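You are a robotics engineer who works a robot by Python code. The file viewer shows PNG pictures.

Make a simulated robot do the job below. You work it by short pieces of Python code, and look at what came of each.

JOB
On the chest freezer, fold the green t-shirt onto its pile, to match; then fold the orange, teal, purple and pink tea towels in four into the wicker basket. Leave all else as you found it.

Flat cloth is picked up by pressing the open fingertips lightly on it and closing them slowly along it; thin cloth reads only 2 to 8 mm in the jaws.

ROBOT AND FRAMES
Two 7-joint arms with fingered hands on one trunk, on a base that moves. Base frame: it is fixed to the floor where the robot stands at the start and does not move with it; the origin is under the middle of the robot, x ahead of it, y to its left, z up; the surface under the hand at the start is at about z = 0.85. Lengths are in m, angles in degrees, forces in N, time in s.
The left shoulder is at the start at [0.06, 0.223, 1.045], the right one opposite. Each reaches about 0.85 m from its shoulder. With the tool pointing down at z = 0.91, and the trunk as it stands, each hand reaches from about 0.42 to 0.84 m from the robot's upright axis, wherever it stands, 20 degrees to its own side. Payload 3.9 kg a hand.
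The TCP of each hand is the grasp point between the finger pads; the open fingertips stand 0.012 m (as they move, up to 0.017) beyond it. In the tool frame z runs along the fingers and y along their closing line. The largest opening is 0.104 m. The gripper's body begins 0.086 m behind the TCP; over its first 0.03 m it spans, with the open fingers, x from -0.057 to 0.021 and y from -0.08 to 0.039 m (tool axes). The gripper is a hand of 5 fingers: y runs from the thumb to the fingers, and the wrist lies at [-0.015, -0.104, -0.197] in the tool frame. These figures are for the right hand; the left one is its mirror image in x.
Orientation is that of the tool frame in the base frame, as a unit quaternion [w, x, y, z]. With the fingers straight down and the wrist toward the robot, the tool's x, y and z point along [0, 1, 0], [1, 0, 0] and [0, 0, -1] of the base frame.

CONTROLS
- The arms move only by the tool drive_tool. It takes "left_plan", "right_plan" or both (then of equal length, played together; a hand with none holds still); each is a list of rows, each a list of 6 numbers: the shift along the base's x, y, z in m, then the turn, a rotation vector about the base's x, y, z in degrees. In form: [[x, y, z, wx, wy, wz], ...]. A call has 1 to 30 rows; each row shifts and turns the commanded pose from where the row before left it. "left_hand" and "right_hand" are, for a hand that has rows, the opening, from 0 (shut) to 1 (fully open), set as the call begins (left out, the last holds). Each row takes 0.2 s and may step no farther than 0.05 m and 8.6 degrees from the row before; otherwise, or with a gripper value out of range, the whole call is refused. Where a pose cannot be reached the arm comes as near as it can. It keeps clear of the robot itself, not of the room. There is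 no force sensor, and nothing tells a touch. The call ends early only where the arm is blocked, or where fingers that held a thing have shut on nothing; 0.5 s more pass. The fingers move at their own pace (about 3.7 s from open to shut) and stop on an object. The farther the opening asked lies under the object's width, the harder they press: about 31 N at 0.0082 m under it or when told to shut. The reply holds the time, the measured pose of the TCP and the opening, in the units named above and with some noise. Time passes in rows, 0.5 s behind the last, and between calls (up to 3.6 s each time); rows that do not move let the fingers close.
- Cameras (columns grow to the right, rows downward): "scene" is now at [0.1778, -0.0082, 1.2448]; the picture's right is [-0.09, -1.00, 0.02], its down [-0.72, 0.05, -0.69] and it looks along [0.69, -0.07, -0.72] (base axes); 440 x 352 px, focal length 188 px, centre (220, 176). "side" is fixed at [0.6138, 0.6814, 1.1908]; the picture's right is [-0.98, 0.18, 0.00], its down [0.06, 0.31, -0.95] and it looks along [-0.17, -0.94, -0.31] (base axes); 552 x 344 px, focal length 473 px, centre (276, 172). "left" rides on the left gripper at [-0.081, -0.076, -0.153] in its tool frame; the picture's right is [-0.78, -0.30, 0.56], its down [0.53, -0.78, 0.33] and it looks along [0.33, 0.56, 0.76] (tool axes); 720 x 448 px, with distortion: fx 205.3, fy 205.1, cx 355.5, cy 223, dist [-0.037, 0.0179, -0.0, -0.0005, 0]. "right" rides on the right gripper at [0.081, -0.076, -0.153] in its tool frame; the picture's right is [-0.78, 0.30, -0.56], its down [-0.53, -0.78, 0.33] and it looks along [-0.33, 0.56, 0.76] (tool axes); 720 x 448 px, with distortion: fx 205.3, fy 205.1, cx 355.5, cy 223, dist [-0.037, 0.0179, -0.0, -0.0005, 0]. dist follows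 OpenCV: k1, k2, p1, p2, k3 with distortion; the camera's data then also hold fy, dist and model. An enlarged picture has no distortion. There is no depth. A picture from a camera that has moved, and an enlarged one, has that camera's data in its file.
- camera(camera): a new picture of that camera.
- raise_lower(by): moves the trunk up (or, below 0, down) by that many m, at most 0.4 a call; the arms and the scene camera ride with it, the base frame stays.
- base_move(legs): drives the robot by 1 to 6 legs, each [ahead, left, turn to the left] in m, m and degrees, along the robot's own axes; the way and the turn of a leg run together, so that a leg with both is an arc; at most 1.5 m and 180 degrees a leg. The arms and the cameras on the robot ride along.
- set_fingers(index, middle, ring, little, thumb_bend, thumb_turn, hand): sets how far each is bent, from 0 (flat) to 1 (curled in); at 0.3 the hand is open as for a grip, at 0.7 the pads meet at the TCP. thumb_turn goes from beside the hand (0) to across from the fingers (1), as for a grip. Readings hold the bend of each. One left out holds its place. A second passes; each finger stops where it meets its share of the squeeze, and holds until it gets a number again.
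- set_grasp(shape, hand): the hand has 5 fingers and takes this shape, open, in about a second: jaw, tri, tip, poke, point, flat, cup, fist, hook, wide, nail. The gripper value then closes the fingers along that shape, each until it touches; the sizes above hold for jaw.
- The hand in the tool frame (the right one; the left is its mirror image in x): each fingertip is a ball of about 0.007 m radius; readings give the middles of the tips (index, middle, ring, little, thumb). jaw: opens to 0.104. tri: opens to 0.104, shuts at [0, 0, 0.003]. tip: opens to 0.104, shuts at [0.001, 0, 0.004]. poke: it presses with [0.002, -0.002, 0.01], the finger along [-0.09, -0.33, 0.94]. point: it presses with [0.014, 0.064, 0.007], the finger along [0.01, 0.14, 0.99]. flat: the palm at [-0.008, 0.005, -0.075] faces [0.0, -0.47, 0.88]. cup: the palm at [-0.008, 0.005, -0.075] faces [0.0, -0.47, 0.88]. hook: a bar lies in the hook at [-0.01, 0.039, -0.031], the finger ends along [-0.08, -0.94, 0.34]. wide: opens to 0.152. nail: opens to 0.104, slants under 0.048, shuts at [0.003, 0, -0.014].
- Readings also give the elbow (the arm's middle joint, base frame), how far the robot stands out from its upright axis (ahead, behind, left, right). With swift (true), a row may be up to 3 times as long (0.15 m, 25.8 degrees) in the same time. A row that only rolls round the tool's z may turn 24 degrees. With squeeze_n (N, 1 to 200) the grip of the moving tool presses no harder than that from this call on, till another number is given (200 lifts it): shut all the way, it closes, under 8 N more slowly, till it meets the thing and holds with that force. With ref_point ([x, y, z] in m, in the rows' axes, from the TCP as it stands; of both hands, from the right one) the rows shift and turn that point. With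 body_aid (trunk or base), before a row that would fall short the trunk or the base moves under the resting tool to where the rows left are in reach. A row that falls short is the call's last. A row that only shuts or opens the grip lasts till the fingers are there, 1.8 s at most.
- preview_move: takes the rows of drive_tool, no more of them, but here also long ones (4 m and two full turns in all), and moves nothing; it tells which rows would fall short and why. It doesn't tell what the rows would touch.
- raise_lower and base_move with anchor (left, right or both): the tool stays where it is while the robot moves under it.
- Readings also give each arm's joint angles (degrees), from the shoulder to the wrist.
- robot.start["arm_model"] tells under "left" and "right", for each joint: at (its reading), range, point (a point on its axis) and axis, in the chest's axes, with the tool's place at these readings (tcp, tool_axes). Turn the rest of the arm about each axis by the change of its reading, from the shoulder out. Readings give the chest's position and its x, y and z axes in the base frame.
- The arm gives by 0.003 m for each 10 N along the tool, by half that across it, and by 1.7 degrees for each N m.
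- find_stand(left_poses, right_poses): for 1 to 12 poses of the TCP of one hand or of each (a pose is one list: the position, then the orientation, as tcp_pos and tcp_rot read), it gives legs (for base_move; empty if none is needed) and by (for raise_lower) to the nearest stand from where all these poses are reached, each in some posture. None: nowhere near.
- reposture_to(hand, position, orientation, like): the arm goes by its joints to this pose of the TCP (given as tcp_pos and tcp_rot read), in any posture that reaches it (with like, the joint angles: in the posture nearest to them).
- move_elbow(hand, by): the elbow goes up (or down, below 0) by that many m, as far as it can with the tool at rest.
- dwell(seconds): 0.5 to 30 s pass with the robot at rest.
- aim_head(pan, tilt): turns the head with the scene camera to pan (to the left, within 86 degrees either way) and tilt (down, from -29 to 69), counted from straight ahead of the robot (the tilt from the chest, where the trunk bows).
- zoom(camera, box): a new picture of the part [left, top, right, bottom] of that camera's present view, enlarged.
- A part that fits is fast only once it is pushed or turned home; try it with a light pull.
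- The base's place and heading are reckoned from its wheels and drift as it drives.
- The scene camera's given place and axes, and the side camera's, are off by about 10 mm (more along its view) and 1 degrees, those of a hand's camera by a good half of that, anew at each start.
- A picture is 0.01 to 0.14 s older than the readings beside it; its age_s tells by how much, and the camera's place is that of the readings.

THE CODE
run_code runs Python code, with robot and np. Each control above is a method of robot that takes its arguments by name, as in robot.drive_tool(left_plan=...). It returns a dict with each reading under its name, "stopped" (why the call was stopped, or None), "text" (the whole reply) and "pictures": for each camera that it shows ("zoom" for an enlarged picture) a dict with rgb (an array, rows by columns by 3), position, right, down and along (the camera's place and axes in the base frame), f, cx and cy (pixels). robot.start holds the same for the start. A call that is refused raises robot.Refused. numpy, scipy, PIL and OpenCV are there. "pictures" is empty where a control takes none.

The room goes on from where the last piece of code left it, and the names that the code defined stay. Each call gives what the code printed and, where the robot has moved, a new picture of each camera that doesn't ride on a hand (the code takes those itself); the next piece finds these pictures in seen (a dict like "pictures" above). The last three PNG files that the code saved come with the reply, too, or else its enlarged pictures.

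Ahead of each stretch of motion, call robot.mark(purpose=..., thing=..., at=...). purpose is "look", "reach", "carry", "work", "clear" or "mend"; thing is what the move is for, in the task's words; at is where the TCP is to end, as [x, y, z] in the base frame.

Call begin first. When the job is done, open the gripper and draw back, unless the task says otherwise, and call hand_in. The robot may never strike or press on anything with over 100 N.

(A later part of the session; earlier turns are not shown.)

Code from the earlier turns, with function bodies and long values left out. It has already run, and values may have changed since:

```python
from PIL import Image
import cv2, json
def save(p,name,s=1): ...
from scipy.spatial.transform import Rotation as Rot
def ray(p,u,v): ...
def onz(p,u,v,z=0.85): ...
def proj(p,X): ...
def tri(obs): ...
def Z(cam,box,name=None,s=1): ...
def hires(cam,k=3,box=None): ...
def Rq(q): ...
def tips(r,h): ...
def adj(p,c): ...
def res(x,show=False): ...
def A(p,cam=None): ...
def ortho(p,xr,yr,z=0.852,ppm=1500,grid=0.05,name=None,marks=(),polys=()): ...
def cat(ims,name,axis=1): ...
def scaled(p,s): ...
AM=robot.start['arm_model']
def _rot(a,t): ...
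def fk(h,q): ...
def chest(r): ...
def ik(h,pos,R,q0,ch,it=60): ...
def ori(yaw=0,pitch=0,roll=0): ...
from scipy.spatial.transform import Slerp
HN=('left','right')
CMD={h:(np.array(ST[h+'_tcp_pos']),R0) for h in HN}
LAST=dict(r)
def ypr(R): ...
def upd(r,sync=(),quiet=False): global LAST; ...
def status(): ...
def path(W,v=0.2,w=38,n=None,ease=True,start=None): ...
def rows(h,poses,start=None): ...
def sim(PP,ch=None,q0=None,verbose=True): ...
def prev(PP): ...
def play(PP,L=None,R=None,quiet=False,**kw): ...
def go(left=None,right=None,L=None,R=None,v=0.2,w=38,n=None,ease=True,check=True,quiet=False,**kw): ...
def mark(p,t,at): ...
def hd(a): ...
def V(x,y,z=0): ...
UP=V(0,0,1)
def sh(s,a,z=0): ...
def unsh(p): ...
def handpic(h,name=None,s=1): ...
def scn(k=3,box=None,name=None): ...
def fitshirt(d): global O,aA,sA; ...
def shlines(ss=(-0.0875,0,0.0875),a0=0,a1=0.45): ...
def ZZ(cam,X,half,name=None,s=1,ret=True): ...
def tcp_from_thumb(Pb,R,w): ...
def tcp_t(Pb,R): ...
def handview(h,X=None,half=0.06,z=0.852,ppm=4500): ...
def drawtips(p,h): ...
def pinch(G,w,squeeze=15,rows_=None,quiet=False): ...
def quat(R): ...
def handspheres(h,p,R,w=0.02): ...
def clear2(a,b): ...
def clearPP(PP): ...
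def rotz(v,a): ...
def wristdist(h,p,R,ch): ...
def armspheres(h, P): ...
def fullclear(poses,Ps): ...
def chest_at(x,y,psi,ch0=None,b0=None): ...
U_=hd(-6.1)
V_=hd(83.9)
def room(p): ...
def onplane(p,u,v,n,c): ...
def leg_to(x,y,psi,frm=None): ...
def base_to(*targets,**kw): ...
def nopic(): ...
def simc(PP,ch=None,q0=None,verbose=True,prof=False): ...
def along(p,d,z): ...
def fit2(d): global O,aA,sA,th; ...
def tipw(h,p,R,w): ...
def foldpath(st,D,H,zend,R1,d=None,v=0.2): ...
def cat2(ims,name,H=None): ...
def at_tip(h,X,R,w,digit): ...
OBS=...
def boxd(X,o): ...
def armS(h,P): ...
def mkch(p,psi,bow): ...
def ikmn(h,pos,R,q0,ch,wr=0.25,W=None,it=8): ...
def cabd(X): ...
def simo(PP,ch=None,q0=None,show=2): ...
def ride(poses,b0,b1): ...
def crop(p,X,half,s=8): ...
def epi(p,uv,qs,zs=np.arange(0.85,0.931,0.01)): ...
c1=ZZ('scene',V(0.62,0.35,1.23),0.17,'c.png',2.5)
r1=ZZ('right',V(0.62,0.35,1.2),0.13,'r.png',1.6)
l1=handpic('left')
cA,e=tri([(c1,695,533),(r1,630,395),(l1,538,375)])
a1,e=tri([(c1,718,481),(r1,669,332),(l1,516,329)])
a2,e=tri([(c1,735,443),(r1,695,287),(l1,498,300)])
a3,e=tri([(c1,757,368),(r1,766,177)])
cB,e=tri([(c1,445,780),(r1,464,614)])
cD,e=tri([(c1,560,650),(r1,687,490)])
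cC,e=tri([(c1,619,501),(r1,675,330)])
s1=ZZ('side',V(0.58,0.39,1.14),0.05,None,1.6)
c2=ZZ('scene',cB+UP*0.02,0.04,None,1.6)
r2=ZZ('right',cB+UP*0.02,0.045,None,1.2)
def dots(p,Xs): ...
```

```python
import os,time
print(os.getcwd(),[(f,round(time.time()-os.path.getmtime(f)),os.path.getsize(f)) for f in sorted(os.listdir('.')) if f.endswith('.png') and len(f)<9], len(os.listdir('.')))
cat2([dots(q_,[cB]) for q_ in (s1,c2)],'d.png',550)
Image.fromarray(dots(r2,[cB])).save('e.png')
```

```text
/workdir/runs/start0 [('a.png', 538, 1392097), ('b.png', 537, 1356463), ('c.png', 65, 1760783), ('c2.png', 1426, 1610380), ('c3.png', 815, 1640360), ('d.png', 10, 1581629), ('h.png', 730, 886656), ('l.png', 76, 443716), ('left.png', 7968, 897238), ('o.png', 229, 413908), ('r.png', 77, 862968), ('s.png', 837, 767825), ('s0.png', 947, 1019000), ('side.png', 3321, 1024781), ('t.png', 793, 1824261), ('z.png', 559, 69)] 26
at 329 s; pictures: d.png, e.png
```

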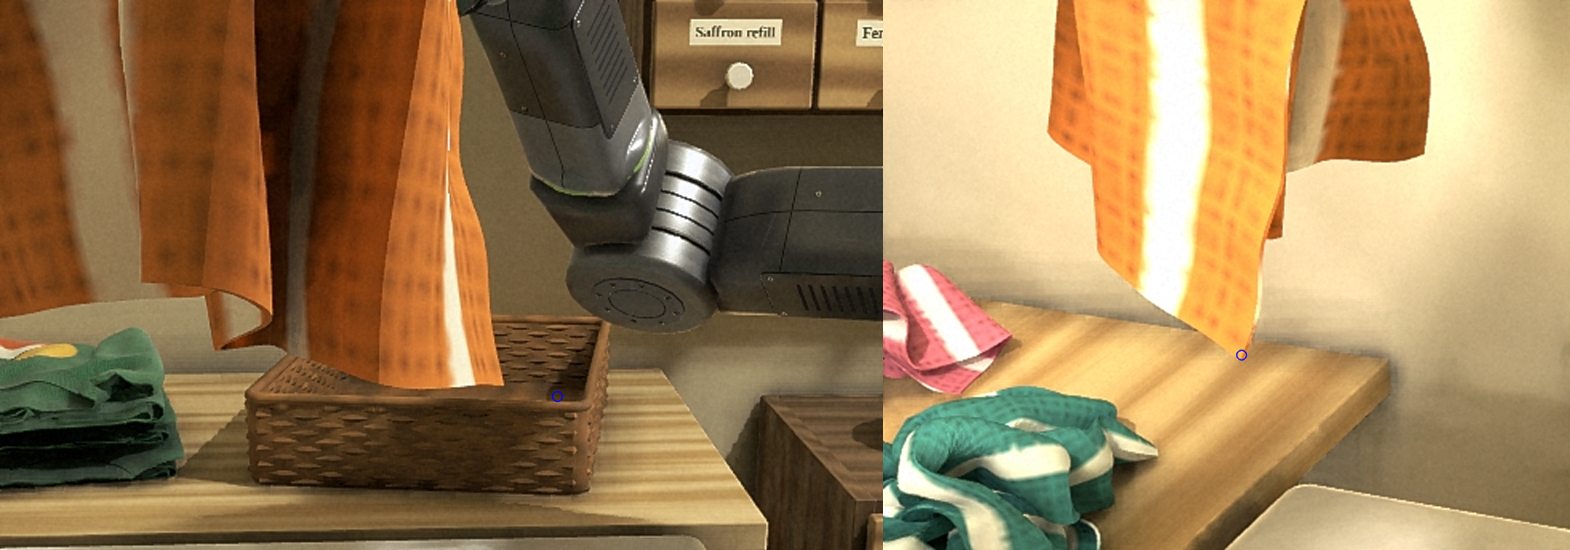

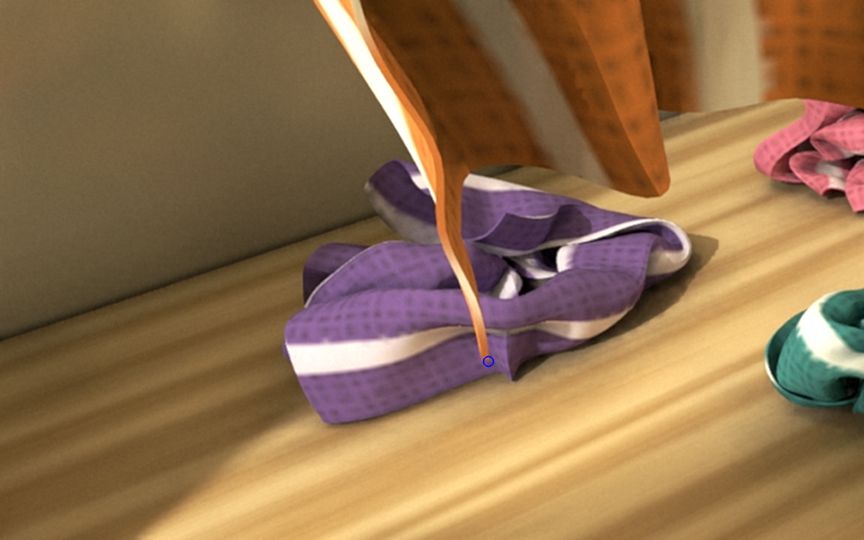

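```python
RB=ori(-21,0,90);zB=RB.apply([0,0,1]);gB=cB+zB*0.019+UP*0.021
W={'right':[(gB-zB*0.07+UP*0.003,RB),(gB,RB)]}
PP=path(W,v=0.16);simo(PP,show=4)
mark('reach','orange tea towel corner',gB)
play(PP,R=0.36)
r2=ZZ('right',gB,0.05,None,1);c2=ZZ('scene',gB,0.05,None,1.6);cat2([c2,r2],'d.png',600)
```

```text
3 c0.206  | r e0.000 wd0.360 m26(j4) elb[ 0.39 -0.21  1.01] top 0.093 hb0.406
7 c0.176  | r e0.000 wd0.371 m28(j2) elb[ 0.4  -0.07  0.94] top 0.022 hb0.500
10 c0.155  | r e0.000 wd0.440 m17(j2) elb[ 0.4  -0.    0.95] top 0.032 hb0.569
INFO: ["right joints allow a turn about the tool's z of: [80.0, -300.0]"]
L [0.6192 0.36   1.3597] err mm [-0.8  0.  -0.3] ypr [-10.3  45.2   0.3] w 0.0 tipz [1.3525 1.3516 1.3421] q [146, 43, -91, 86, 75, -56, 42]
R [0.5623 0.3948 1.1343] err mm [-0.7 -1.4 -0.5] ypr [-21.1  -0.1  89.9] w 0.0365 tipz [1.1324 1.116  1.127 ] q [80, -3, -63, 100, -2, -69, 148]
t 332.1 base [0.0329, 0.1504, 2.5] chest [0.0486, 0.155, 1.0726] bow 8.5
at 333 s; pictures: scene, side, d.png
```

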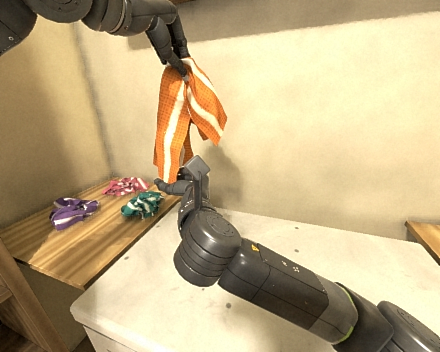

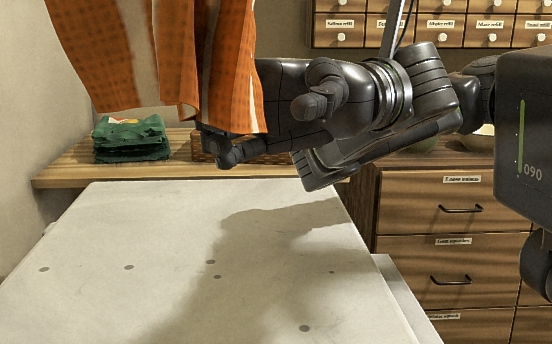

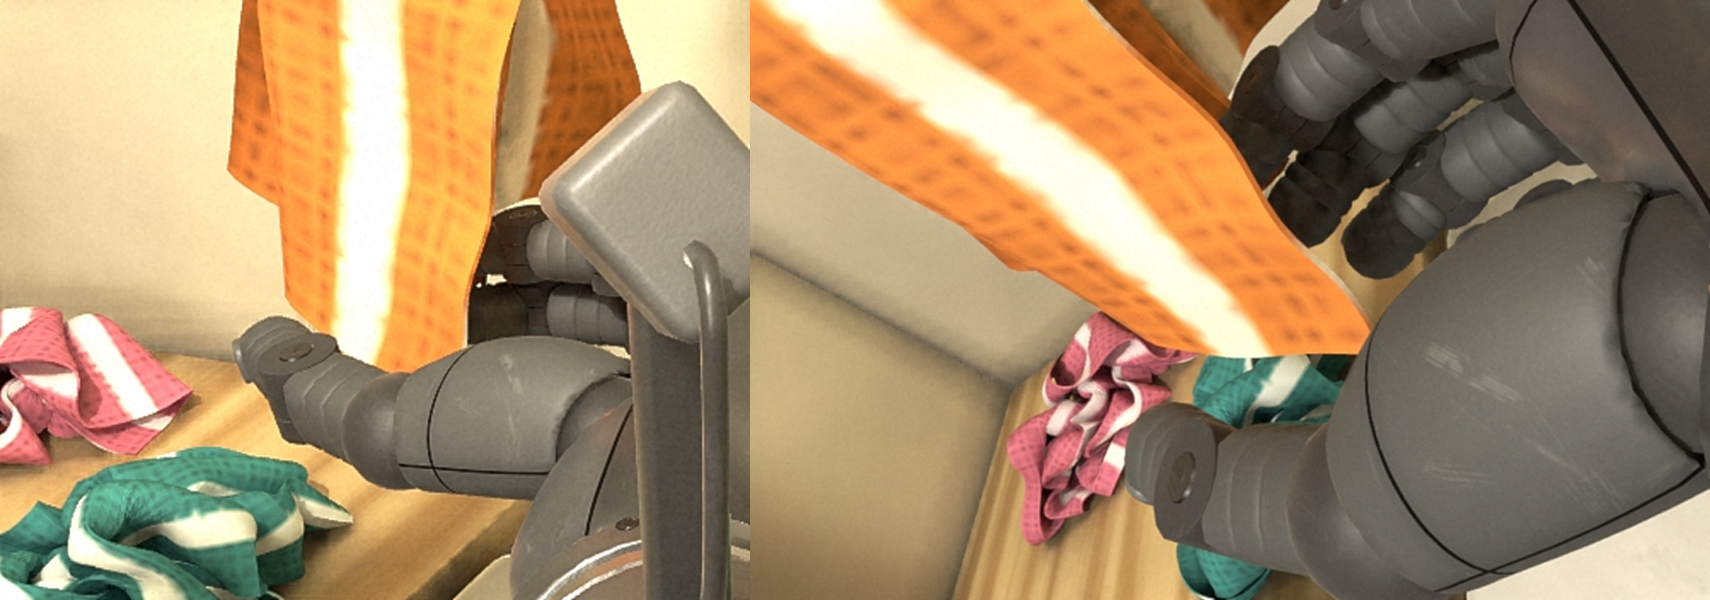

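```python
def safe(PP,ch=None,q0=None,cmin=0.025,hmin=0.012,wmax=0.621,verbose=True):
    ch=ch or chest(LAST);q={h:np.array((q0 or {}).get(h,LAST[h+'_joint angles']),float) for h in HN};n=len(next(iter(PP.values())))
    R_={h:dict(c=(9,''),wd=0,m=(999,0),e=0,ez=9) for h in HN};cc=9
    for i in range(n):
        poses={h:PP[h][i] if h in PP else CMD[h] for h in HN};Ps={}
        for h in HN:
            q[h],e,a,Ps[h]=ikmn(h,*poses[h],q[h],ch,it=14);r=R_[h]
            S_=armS(h,Ps[h]);dd={k:boxd(S_,o).min() for k,o in OBS.items()};dd['cab']=cabd(S_)
            c,r_=handspheres(h,*poses[h]);H_=np.c_[c,r_]
            for k in ('rack','wall'): dd['hand-'+k]=boxd(H_,OBS[k]).min()
            k=min(dd,key=dd.get);r['c']=min(r['c'],(round(dd[k],3),k));r['wd']=max(r['wd'],wristdist(h,*poses[h],ch));r['e']=max(r['e'],e+a*.002)
            mg=np.minimum(q[h]-AM[h]['lim'][:,0],AM[h]['lim'][:,1]-q[h]);r['m']=min(r['m'],(int(mg.min()),int(mg.argmin())+1));r['elb']=Ps[h][3].round(2)
        cc=min(cc,fullclear(poses,Ps))
    ok=cc>hmin and all(R_[h]['c'][0]>cmin and R_[h]['wd']<wmax and R_[h]['e']<0.004 for h in PP)
    if verbose: print('OK' if ok else 'NOT OK','rows',n,f'hands {cc:.3f}',*[f"| {h[0]} clear {R_[h]['c'][0]} {R_[h]['c'][1]} wd {R_[h]['wd']:.3f} margin {R_[h]['m']} err {R_[h]['e']:.3f} elb {R_[h]['elb']} q {q[h].round().astype(int).tolist()}" for h in PP])
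    safe.q=q;return ok
def mv(left=None,right=None,L=None,R=None,v=0.2,w=38,n=None,quiet=False,ease=True,chk={},**kw):
    PP=path({h:x for h,x in (('left',left),('right',right)) if x is not None},v,w,n,ease)
    if not safe(PP,**chk): raise RuntimeError('unsafe')
    r=play(PP,L,R,quiet=True,**kw)
    if not quiet: status();print('elbows',LAST['left_elbow'],LAST['right_elbow'],'bend',LAST['left_bend'][:5],LAST['right_bend'][:5])
    return r
OBS['top']=(U_*0.65+V_*0.2,-6.1,(0.32,0.95),0.85)
pinch({'right':V(0,0,0)},0.036,squeeze=25,quiet=True);print(LAST['right_bend'])
r2=ZZ('right',gB,0.05,None,1);c2=ZZ('scene',gB,0.05,None,1.6);cat2([c2,r2],'d.png',600)
WL=[(V(0.62,0.375,1.365),ori(-10,42)),(V(0.60,0.46,1.34),ori(-5,35,-15)),(V(0.58,0.42,1.2),ori(5,10,-55))]
WR=[(V(0.565,0.385,1.145),ori(-20,0,85)),(V(0.58,0.25,1.28),ori(-10,15,50)),(V(0.60,0.16,1.46),ori(0,42,10))]
PP=path({'left':WL,'right':WR});safe(PP);simo(PP,show=3);
```

```text
INFO: ["right joints allow a turn about the tool's z of: [80.0, -300.0]"]
[0.66, 0.71, 0.72, 0.72, 0.7, 1.0]
OK rows 13 hands 0.139 | l clear 0.121 rack wd 0.525 margin (23, 1) err 0.000 elb [0.2  0.68 1.13] q [125, 66, -85, 91, 119, -50, 44] | r clear 0.07 top wd 0.580 margin (20, 2) err 0.000 elb [ 0.33 -0.07  1.3 ] q [142, 6, -61, 54, 52, -83, 46]
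2 c0.139  | l e0.000 wd0.518 m25(j1) elb[0.23 0.61 1.24] rack 0.186 hb0.875 | r e0.000 wd0.431 m28(j2) elb[ 0.42 -0.07  1.05] top 0.134 hb0.556
5 c0.185  | l e0.000 wd0.524 m27(j1) elb[0.22 0.63 1.22] rack 0.164 hb0.927 | r e0.000 wd0.468 m34(j6) elb[ 0.41 -0.11  1.15] top 0.211 hb0.586
8 c0.225  | l e0.000 wd0.518 m33(j1) elb[0.22 0.65 1.19] rack 0.147 hb0.909 | r e0.000 wd0.518 m29(j6) elb[ 0.38 -0.11  1.23] top 0.243 hb0.651
11 c0.284  | l e0.000 wd0.479 m43(j1) elb[0.2  0.67 1.14] rack 0.124 hb0.851 | r e0.000 wd0.571 m30(j1) elb[ 0.33 -0.08  1.29] top 0.255 hb0.715
12 c0.295  | l e0.000 wd0.471 m45(j5) elb[0.2  0.68 1.13] rack 0.121 hb0.838 | r e0.000 wd0.580 m28(j1) elb[ 0.33 -0.07  1.3 ] top 0.255 hb0.726
at 337 s; pictures: scene, side, d.png
```

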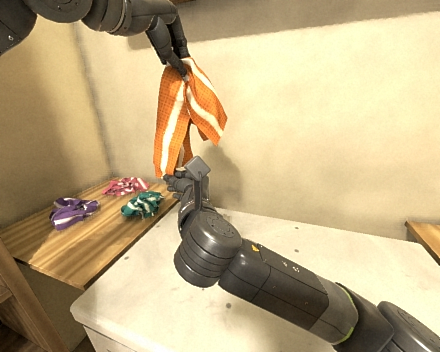

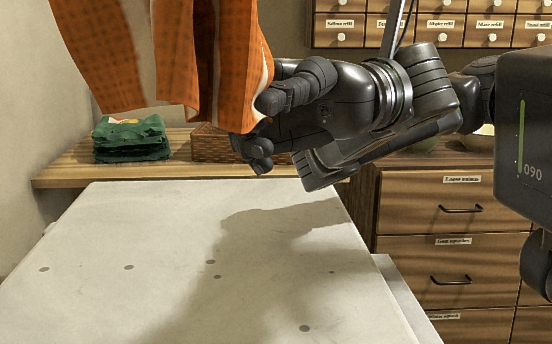

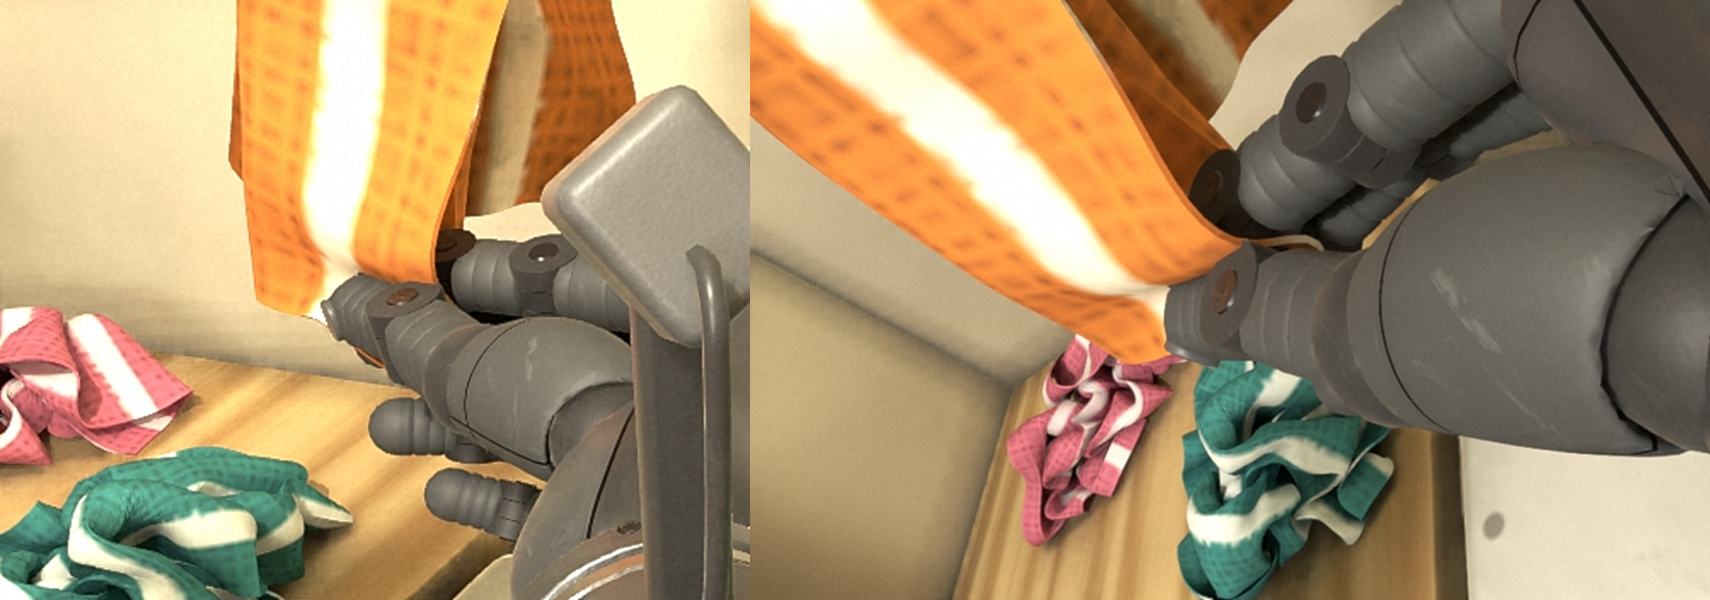

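```python
mark('carry','orange tea towel',(0.60,0.16,1.46))
mv(left=[(V(0.615,0.385,1.35),ori(-10,40,-12)),(V(0.61,0.40,1.33),ori(-10,35,-25))],right=[(V(0.575,0.27,1.22),ori(-12,10,65)),(V(0.595,0.20,1.38),ori(-3,30,35))],v=0.22,quiet=True)
mv(left=[(V(0.605,0.42,1.335),ori(-10,30,-30)),(V(0.58,0.47,1.27),ori(0,15,-50)),(V(0.57,0.40,1.17),ori(8,5,-70))],right=[(V(0.597,0.195,1.39),ori(-3,32,32)),(V(0.60,0.17,1.44),ori(0,38,20)),(V(0.60,0.16,1.47),ori(0,42,12))],L=0.38,v=0.16)
cat2([ZZ('scene',V(0.6,0.17,1.24),0.25,None,2),ZZ('side',V(0.6,0.17,1.15),0.15,None,1.5)],'d.png',700);save(handpic('left'),'l.png')
```

```text
OK rows 10 hands 0.139 | l clear 0.168 rack wd 0.526 margin (24, 1) err 0.000 elb [0.24 0.62 1.21] q [136, 50, -81, 75, 107, -56, 21] | r clear 0.067 top wd 0.532 margin (23, 2) err 0.000 elb [ 0.37 -0.12  1.24] q [129, 14, -56, 72, 60, -78, 67]
INFO: ["left joints allow a turn about the tool's z of: [70.0, -110.0]", "right joints allow a turn about the tool's z of: [60.0, -100.0]"]
OK rows 9 hands 0.186 | l clear 0.112 rack wd 0.553 margin (34, 1) err 0.000 elb [0.18 0.69 1.11] q [116, 72, -85, 100, 124, -36, 50] | r clear 0.246 top wd 0.586 margin (26, 1) err 0.000 elb [ 0.32 -0.07  1.31] q [144, 6, -62, 51, 55, -81, 45]
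INFO: ["left joints allow a turn about the tool's z of: [140.0, -130.0]", "right joints allow a turn about the tool's z of: [40.0, -60.0]"]
L [0.5695 0.3988 1.1698] err mm [-0.5 -1.2 -0.2] ypr [  8.2   5.2 -69.8] w 0.0403 tipz [1.1697 1.1535 1.159 ] q [115, 72, -83, 101, 122, -36, 52]
R [0.5993 0.1588 1.47  ] err mm [-0.7 -1.2  0. ] ypr [ 0.3 42.2 11.9] w 0.0 tipz [1.4662 1.4592 1.4592] q [143, 6, -60, 52, 54, -81, 45]
t 343.4 base [0.0329, 0.1504, 2.5] chest [0.0483, 0.1551, 1.0723] bow 8.5
elbows [0.177, 0.688, 1.104] [0.321, -0.077, 1.305] bend [0.55, 0.55, 0.55, 0.55, 0.54] [0.66, 0.71, 0.72, 0.72, 0.7]
at 345 s; pictures: scene, side, d.png, l.png
```

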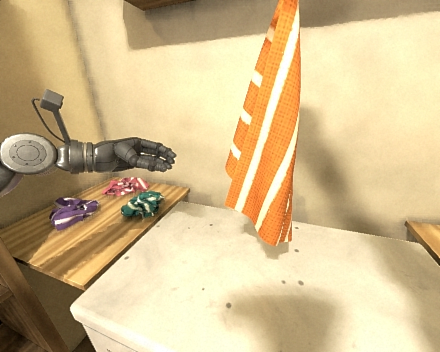

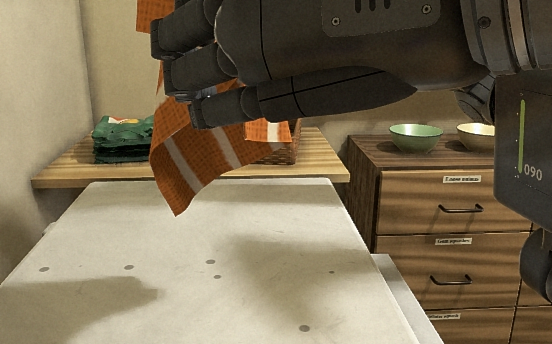

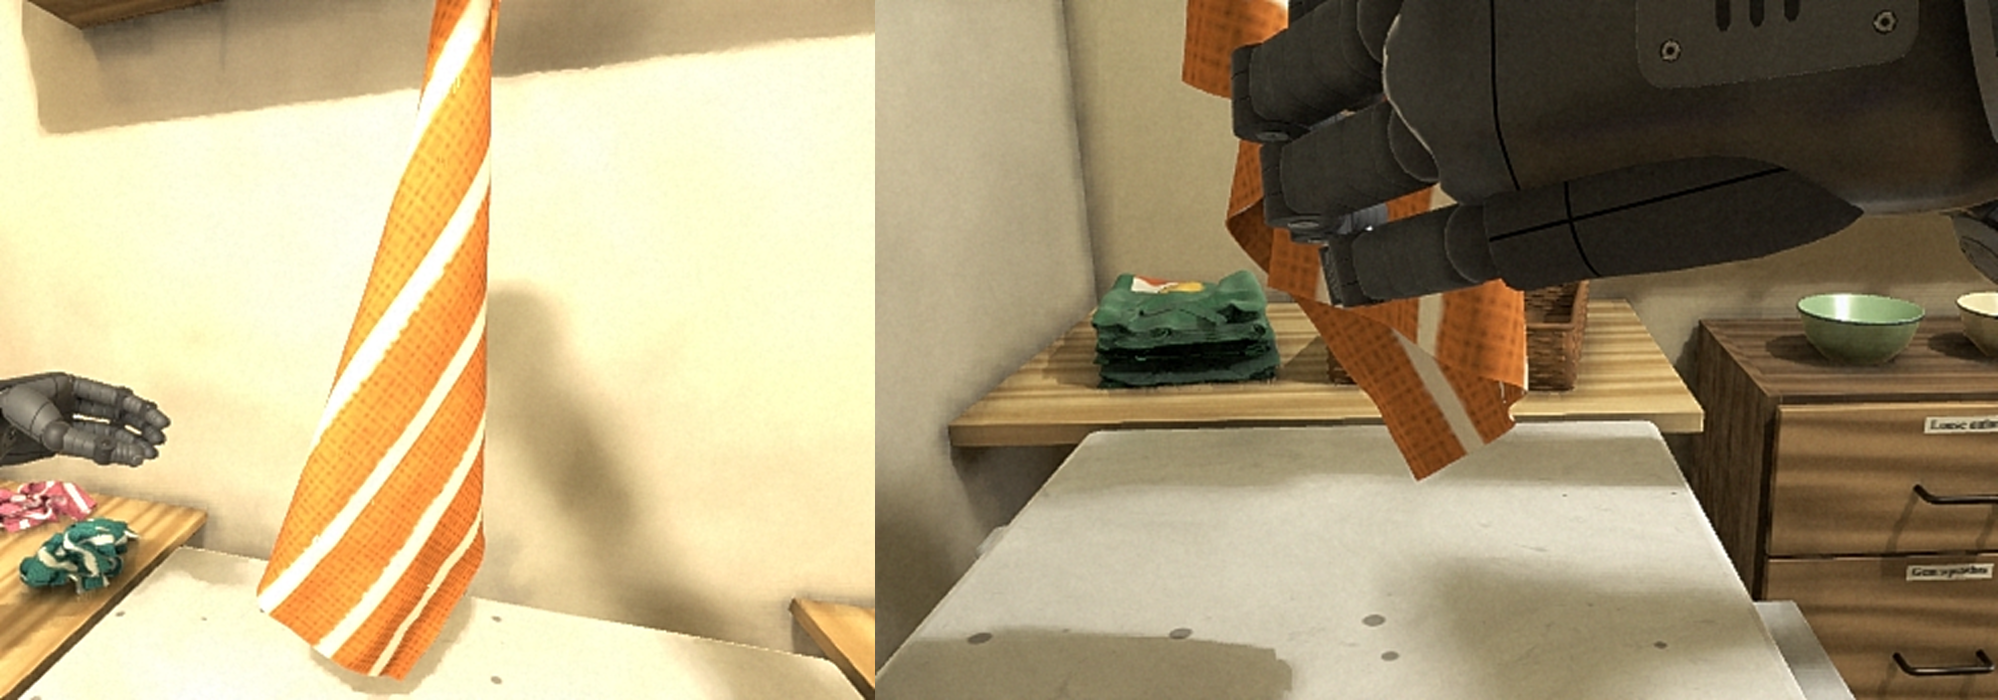

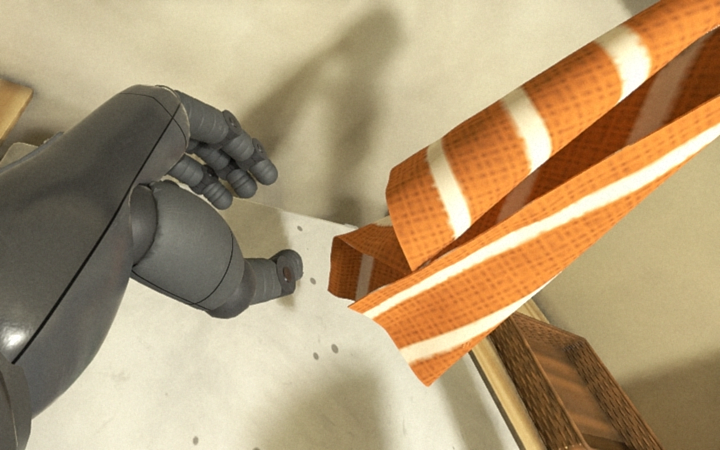

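```python
c1=ZZ('scene',V(0.6,0.17,1.2),0.2,'c.png',2);l1=ZZ('left',V(0.6,0.18,1.14),0.14,'l.png',1.5);s1=ZZ('side',V(0.6,0.17,1.12),0.1,'s.png',1.5)
```

```text
at 350 s; pictures: c.png, l.png, s.png
```

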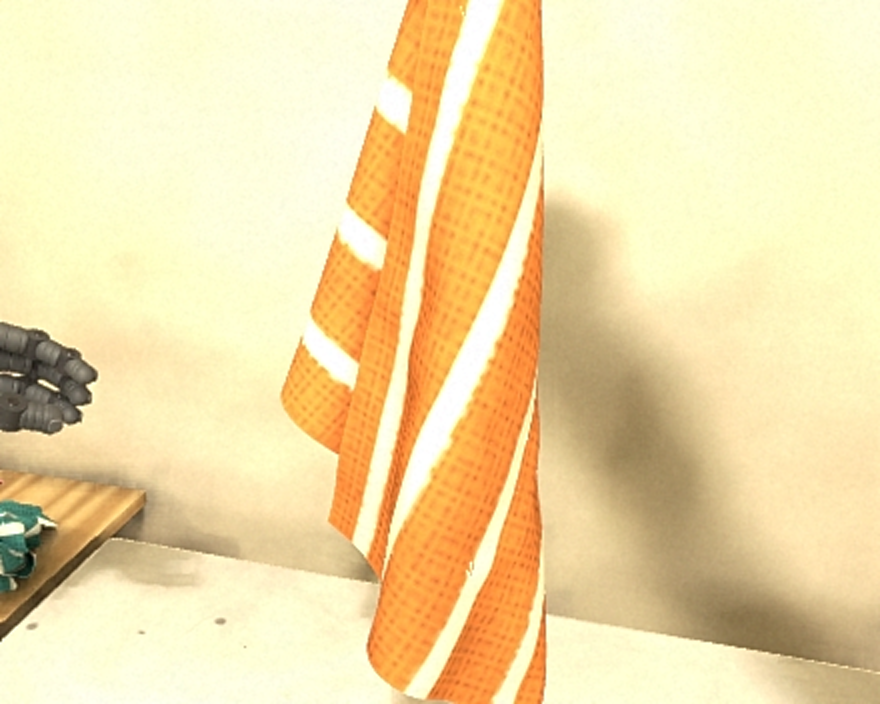

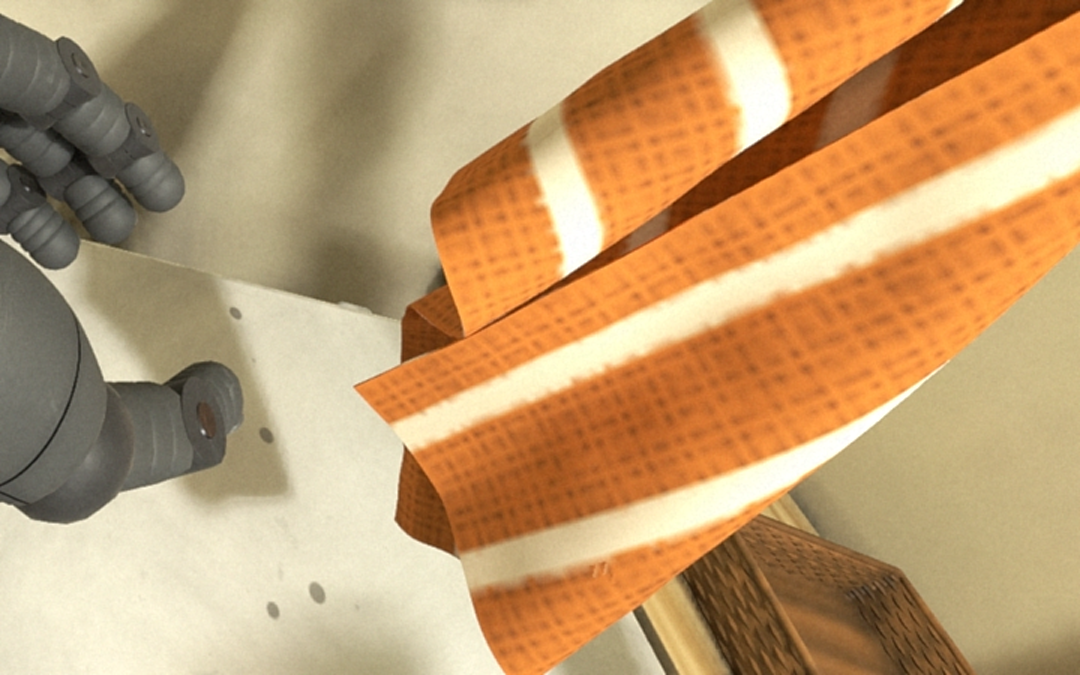

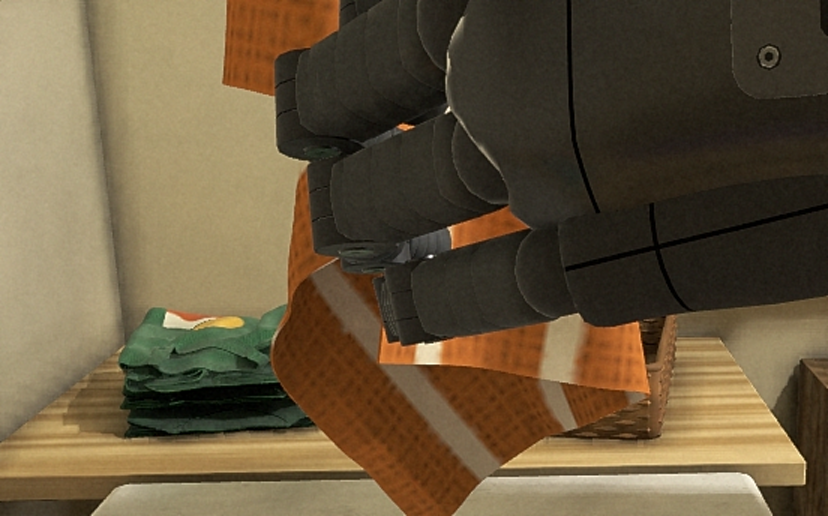

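```python
ims=[]
for i in range(6):
    r=robot.camera(camera='left');p=r['pictures']['left'];ims.append(p['rgb'][150:420,250:520]);print(r.get('t'),end=' ');time.sleep(0.25)
cat([np.concatenate(ims[:3],1)],'a.png');cat([np.concatenate(ims[3:],1)],'b.png')
```

```text
None None None None None None
at 351 s; pictures: a.png, b.png
```

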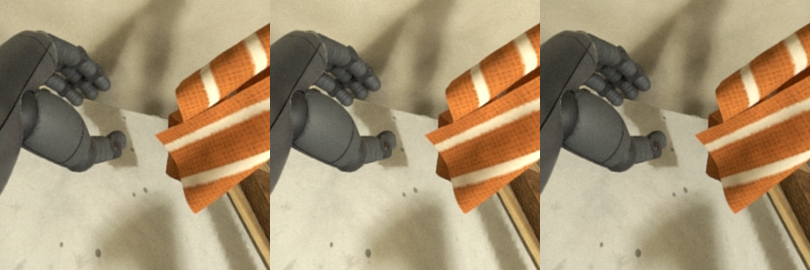

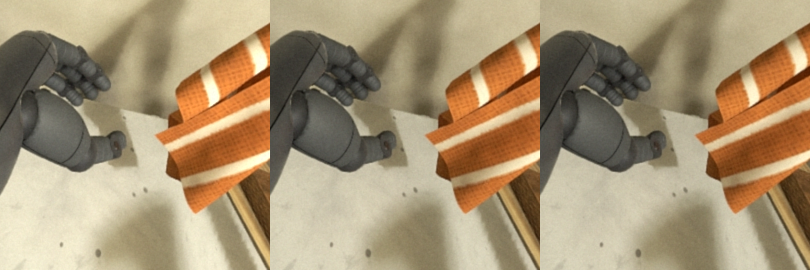

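```python
X0,e=tri([(c1,330,520),(l1,355,386)]);print(X0,e)
c1=ZZ('scene',X0+UP*0.03,0.07,None,2);l1=ZZ('left',X0+UP*0.03,0.07,None,1.3);s1=ZZ('side',X0+UP*0.03,0.07,None,1.5);r1=ZZ('right',X0+UP*0.03,0.09,None,1.2)
for n,q_ in dict(c=c1,l=l1,s=s1).items(): Image.fromarray(dots(q_,[X0])).save(n+'.png')
```

```text
[0.6078 0.2323 1.08  ] [[0.4, -0.8], [-0.7, 1.1]]
at 351 s; pictures: c.png, l.png, s.png
```

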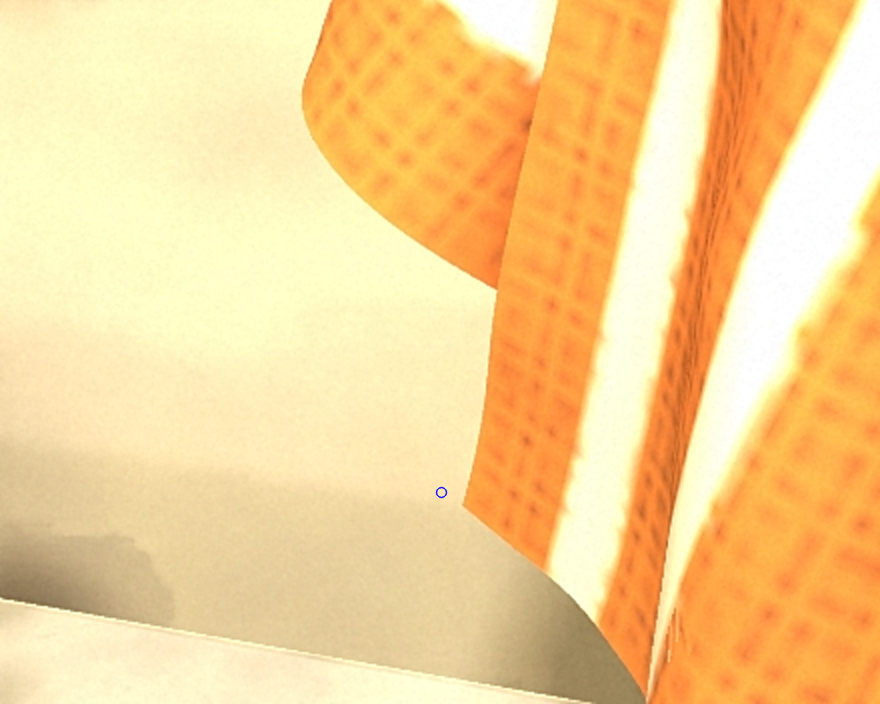

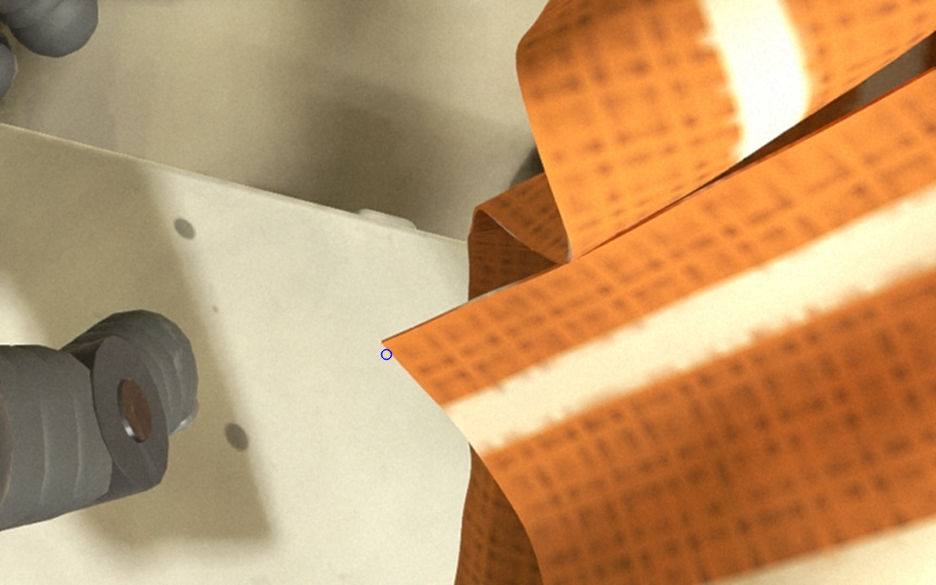

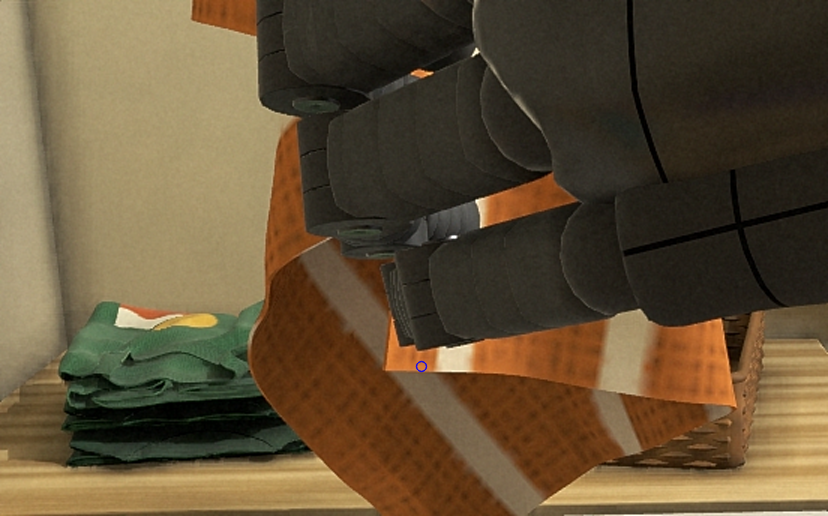

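```python
cA,e=tri([(c1,464,506),(l1,382,343)]);a1,e1=tri([(c1,548,570),(l1,443,406)]);a2,e2=tri([(c1,600,622),(l1,478,456)])
print(cA,a1,a2,e,e1,e2,np.linalg.norm(a1-cA),np.linalg.norm(a2-a1))
h_=(a2-cA)/np.linalg.norm(a2-cA);print(h_,np.degrees(np.arctan2(h_[1],h_[0])))
print('dist to pinch',np.linalg.norm(cA-CMD['right'][0]))
cC,e=tri([(l1,568,262),(s1,192,19)]);print(cC,e)
save(r1,'r.png');save(handpic('right'),'a.png')
```

```text
[0.6131 0.2277 1.0755] [0.5988 0.2087 1.0709] [0.5879 0.1975 1.0666] [[2.2, -4.4], [-2.1, 3.3]] [[2.0, -4.1], [-1.9, 3.0]] [[1.1, -2.2], [-1.0, 1.5]] 0.024219844508762533 0.016277939096096244
[-0.6238 -0.7498 -0.2207] -129.75651929008853
dist to pinch 0.40048788114797107
[0.6334 0.2197 1.1512] [[-3.6, -149.2], [119.7, 81.5]]
at 351 s; pictures: r.png, a.png
```

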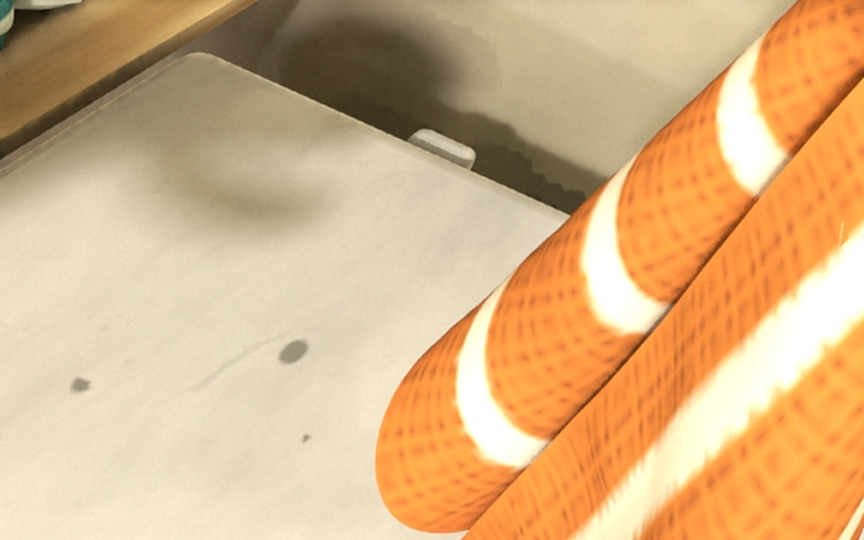

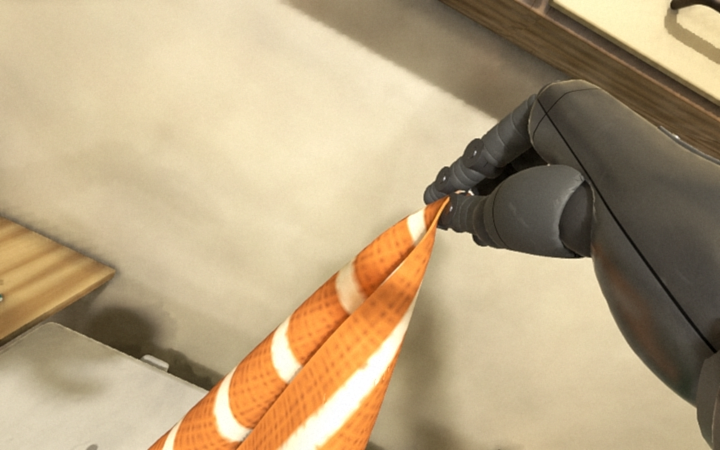

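```python
RA=ori(-34,0,-80);zA=RA.apply([0,0,1]);gA=cA+V(-0.001,0.002,0.002)+h_*0.019+V(-0.03,-0.17,0.98)*0.021
mark('reach','orange tea towel corner',gA)
mv(left=[(gA-zA*0.075+UP*0.005,RA),(gA,RA)],L=0.4,v=0.15)
cat2([ZZ('scene',gA,0.05,None,1.6),ZZ('left',gA,0.05,None,1)],'d.png',600)
```

```text
OK rows 10 hands 0.300 | l clear 0.116 rack wd 0.601 margin (8, 5) err 0.000 elb [0.35 0.56 1.05] q [94, 34, -73, 66, 154, -61, 13]
INFO: ["left joints allow a turn about the tool's z of: [70.0, -90.0]"]
L [0.599  0.21   1.0943] err mm [-0.6 -1.9  0.4] ypr [-33.7   0.1 -79.9] w 0.0418 tipz [1.0924 1.0753 1.0864] q [85, 30, -55, 67, 137, -65, 21]
R [0.5995 0.1584 1.47  ] err mm [-0.5 -1.6  0. ] ypr [ 0.3 42.2 11.9] w 0.0 tipz [1.4662 1.4592 1.4592] q [143, 6, -60, 52, 54, -81, 45]
t 353.8 base [0.0329, 0.1504, 2.5] chest [0.049, 0.1541, 1.073] bow 8.4
elbows [0.356, 0.542, 1.014] [0.321, -0.077, 1.306] bend [0.54, 0.54, 0.54, 0.54, 0.53] [0.66, 0.71, 0.72, 0.72, 0.7]
at 354 s; pictures: scene, side, d.png
```

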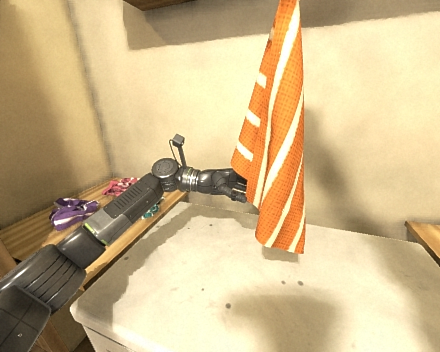

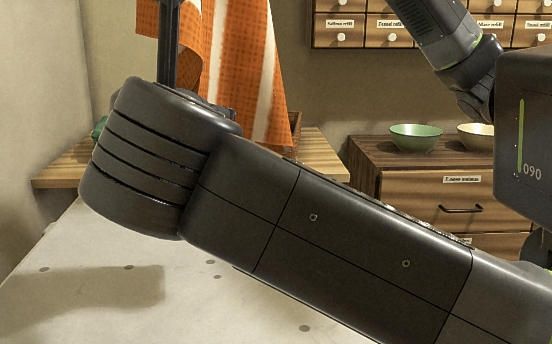

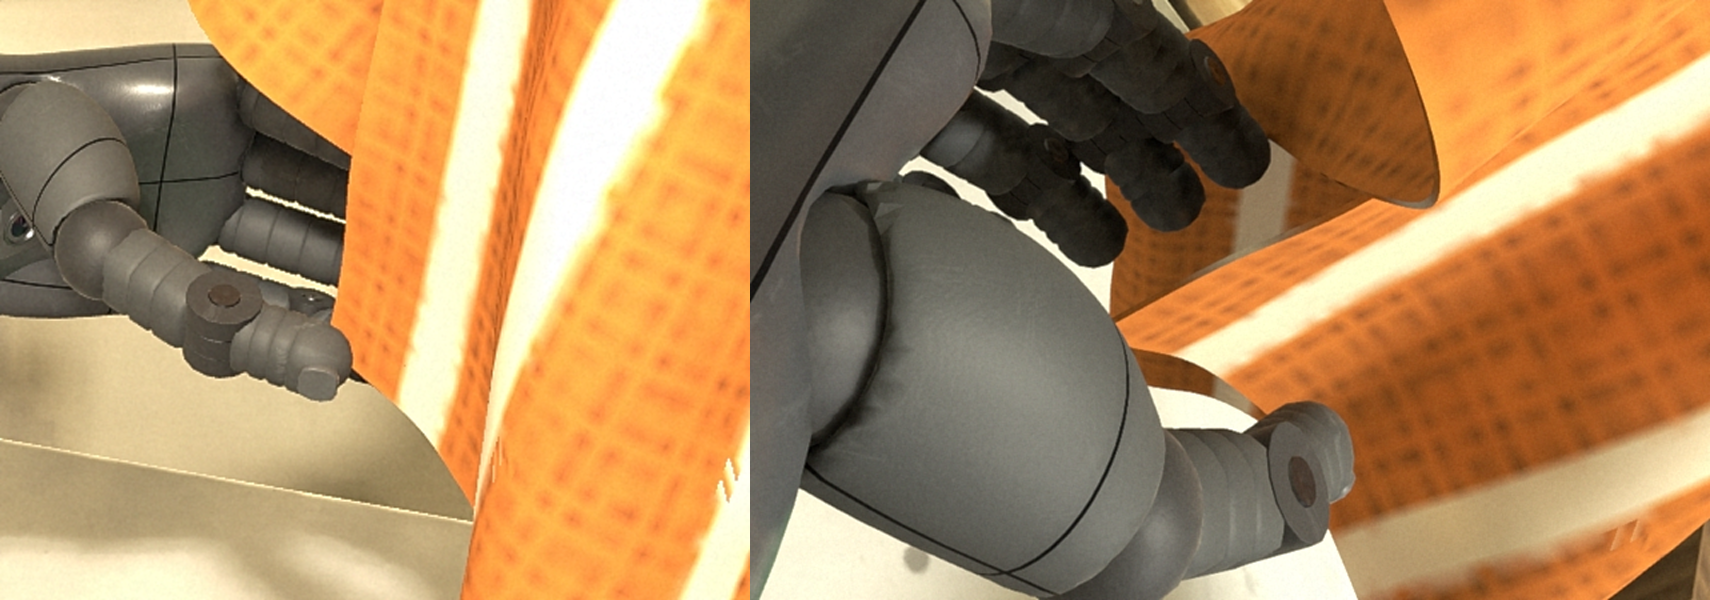

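```python
pinch({'left':V(0,0,0)},0.04,squeeze=25,quiet=True);print(LAST['left_bend'])
d0=np.linalg.norm(CMD['left'][0]-CMD['right'][0]);print('span',d0)
def spread(C,z,span,yaw=-6,pitch=20,roll=15):
    ax=hd(yaw+90);pl=V(C[0],C[1],z)+ax*span/2
    l0,r0=CMD['left'][0],CMD['right'][0];d=r0-l0;d0=np.linalg.norm(d);d/=d0
    sl=Slerp([0,1],Rot.concatenate([CMD['left'][1],ori(yaw,pitch,-roll)]));sr=Slerp([0,1],Rot.concatenate([CMD['right'][1],ori(yaw,pitch,roll)]))
    WL=[];WR=[];om=np.arccos(np.clip(d@-ax,-1,1))
    for f in (0.2,0.4,0.6,0.8,1.0):
        u=(np.sin((1-f)*om)*d+np.sin(f*om)*-ax)/np.sin(om);s=(d0*(1-f)+span*f)-0.03*np.sin(np.pi*f)**0.7 if f<1 else span
        p=l0+(pl-l0)*f;p[2]=l0[2]+(pl[2]-l0[2])*min(1,f*2.5)
        WL.append((p,sl(f)));WR.append((p+u*s,sr(f)))
    return dict(left=WL,right=WR)
W=spread((0.70,-0.04),1.15,d0-0.008)
mark('work','orange tea towel, spread',W['left'][-1][0])
mv(**W,v=0.22)
upd(robot.aim_head(pan=-16,tilt=30),quiet=True)
cat2([scn(2),A(hires('side',2,None),'side')],'d.png',700)
```

```text
INFO: ["left joints allow a turn about the tool's z of: [70.0, -90.0]"]
[0.7, 0.71, 0.72, 0.72, 0.71, 1.0]
span 0.37968114419420923
OK rows 14 hands 0.248 | l clear 0.105 top wd 0.557 margin (28, 5) err 0.000 elb [0.37 0.44 1.21] q [123, 12, -91, 64, 78, -55, 54] | r clear 0.125 basket wd 0.582 margin (27, 1) err 0.000 elb [ 0.29 -0.33  1.1 ] q [104, 59, -54, 78, 73, -72, 26]
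INFO: ["left joints allow a turn about the tool's z of: [70.0, -60.0]", "right joints allow a turn about the tool's z of: [110.0, -70.0]"]
L [0.7181 0.1427 1.1492] err mm [-1.3 -2.1 -0.8] ypr [ -6.2  20.1 -14.9] w 0.0 tipz [1.1405 1.1354 1.1361] q [124, 13, -92, 65, 78, -54, 55]
R [ 0.6792 -0.2267  1.1499] err mm [-1.4 -1.9 -0.1] ypr [-5.9 20.3 15.1] w 0.0 tipz [1.1433 1.1371 1.1401] q [104, 60, -55, 79, 74, -72, 26]
t 362.0 base [0.0329, 0.1504, 2.5] chest [0.0491, 0.1516, 1.0731] bow 8.4
elbows [0.365, 0.444, 1.21] [0.283, -0.336, 1.097] bend [0.7, 0.72, 0.72, 0.72, 0.71] [0.65, 0.71, 0.72, 0.72, 0.7]
at 363 s; pictures: scene, side, d.png
```

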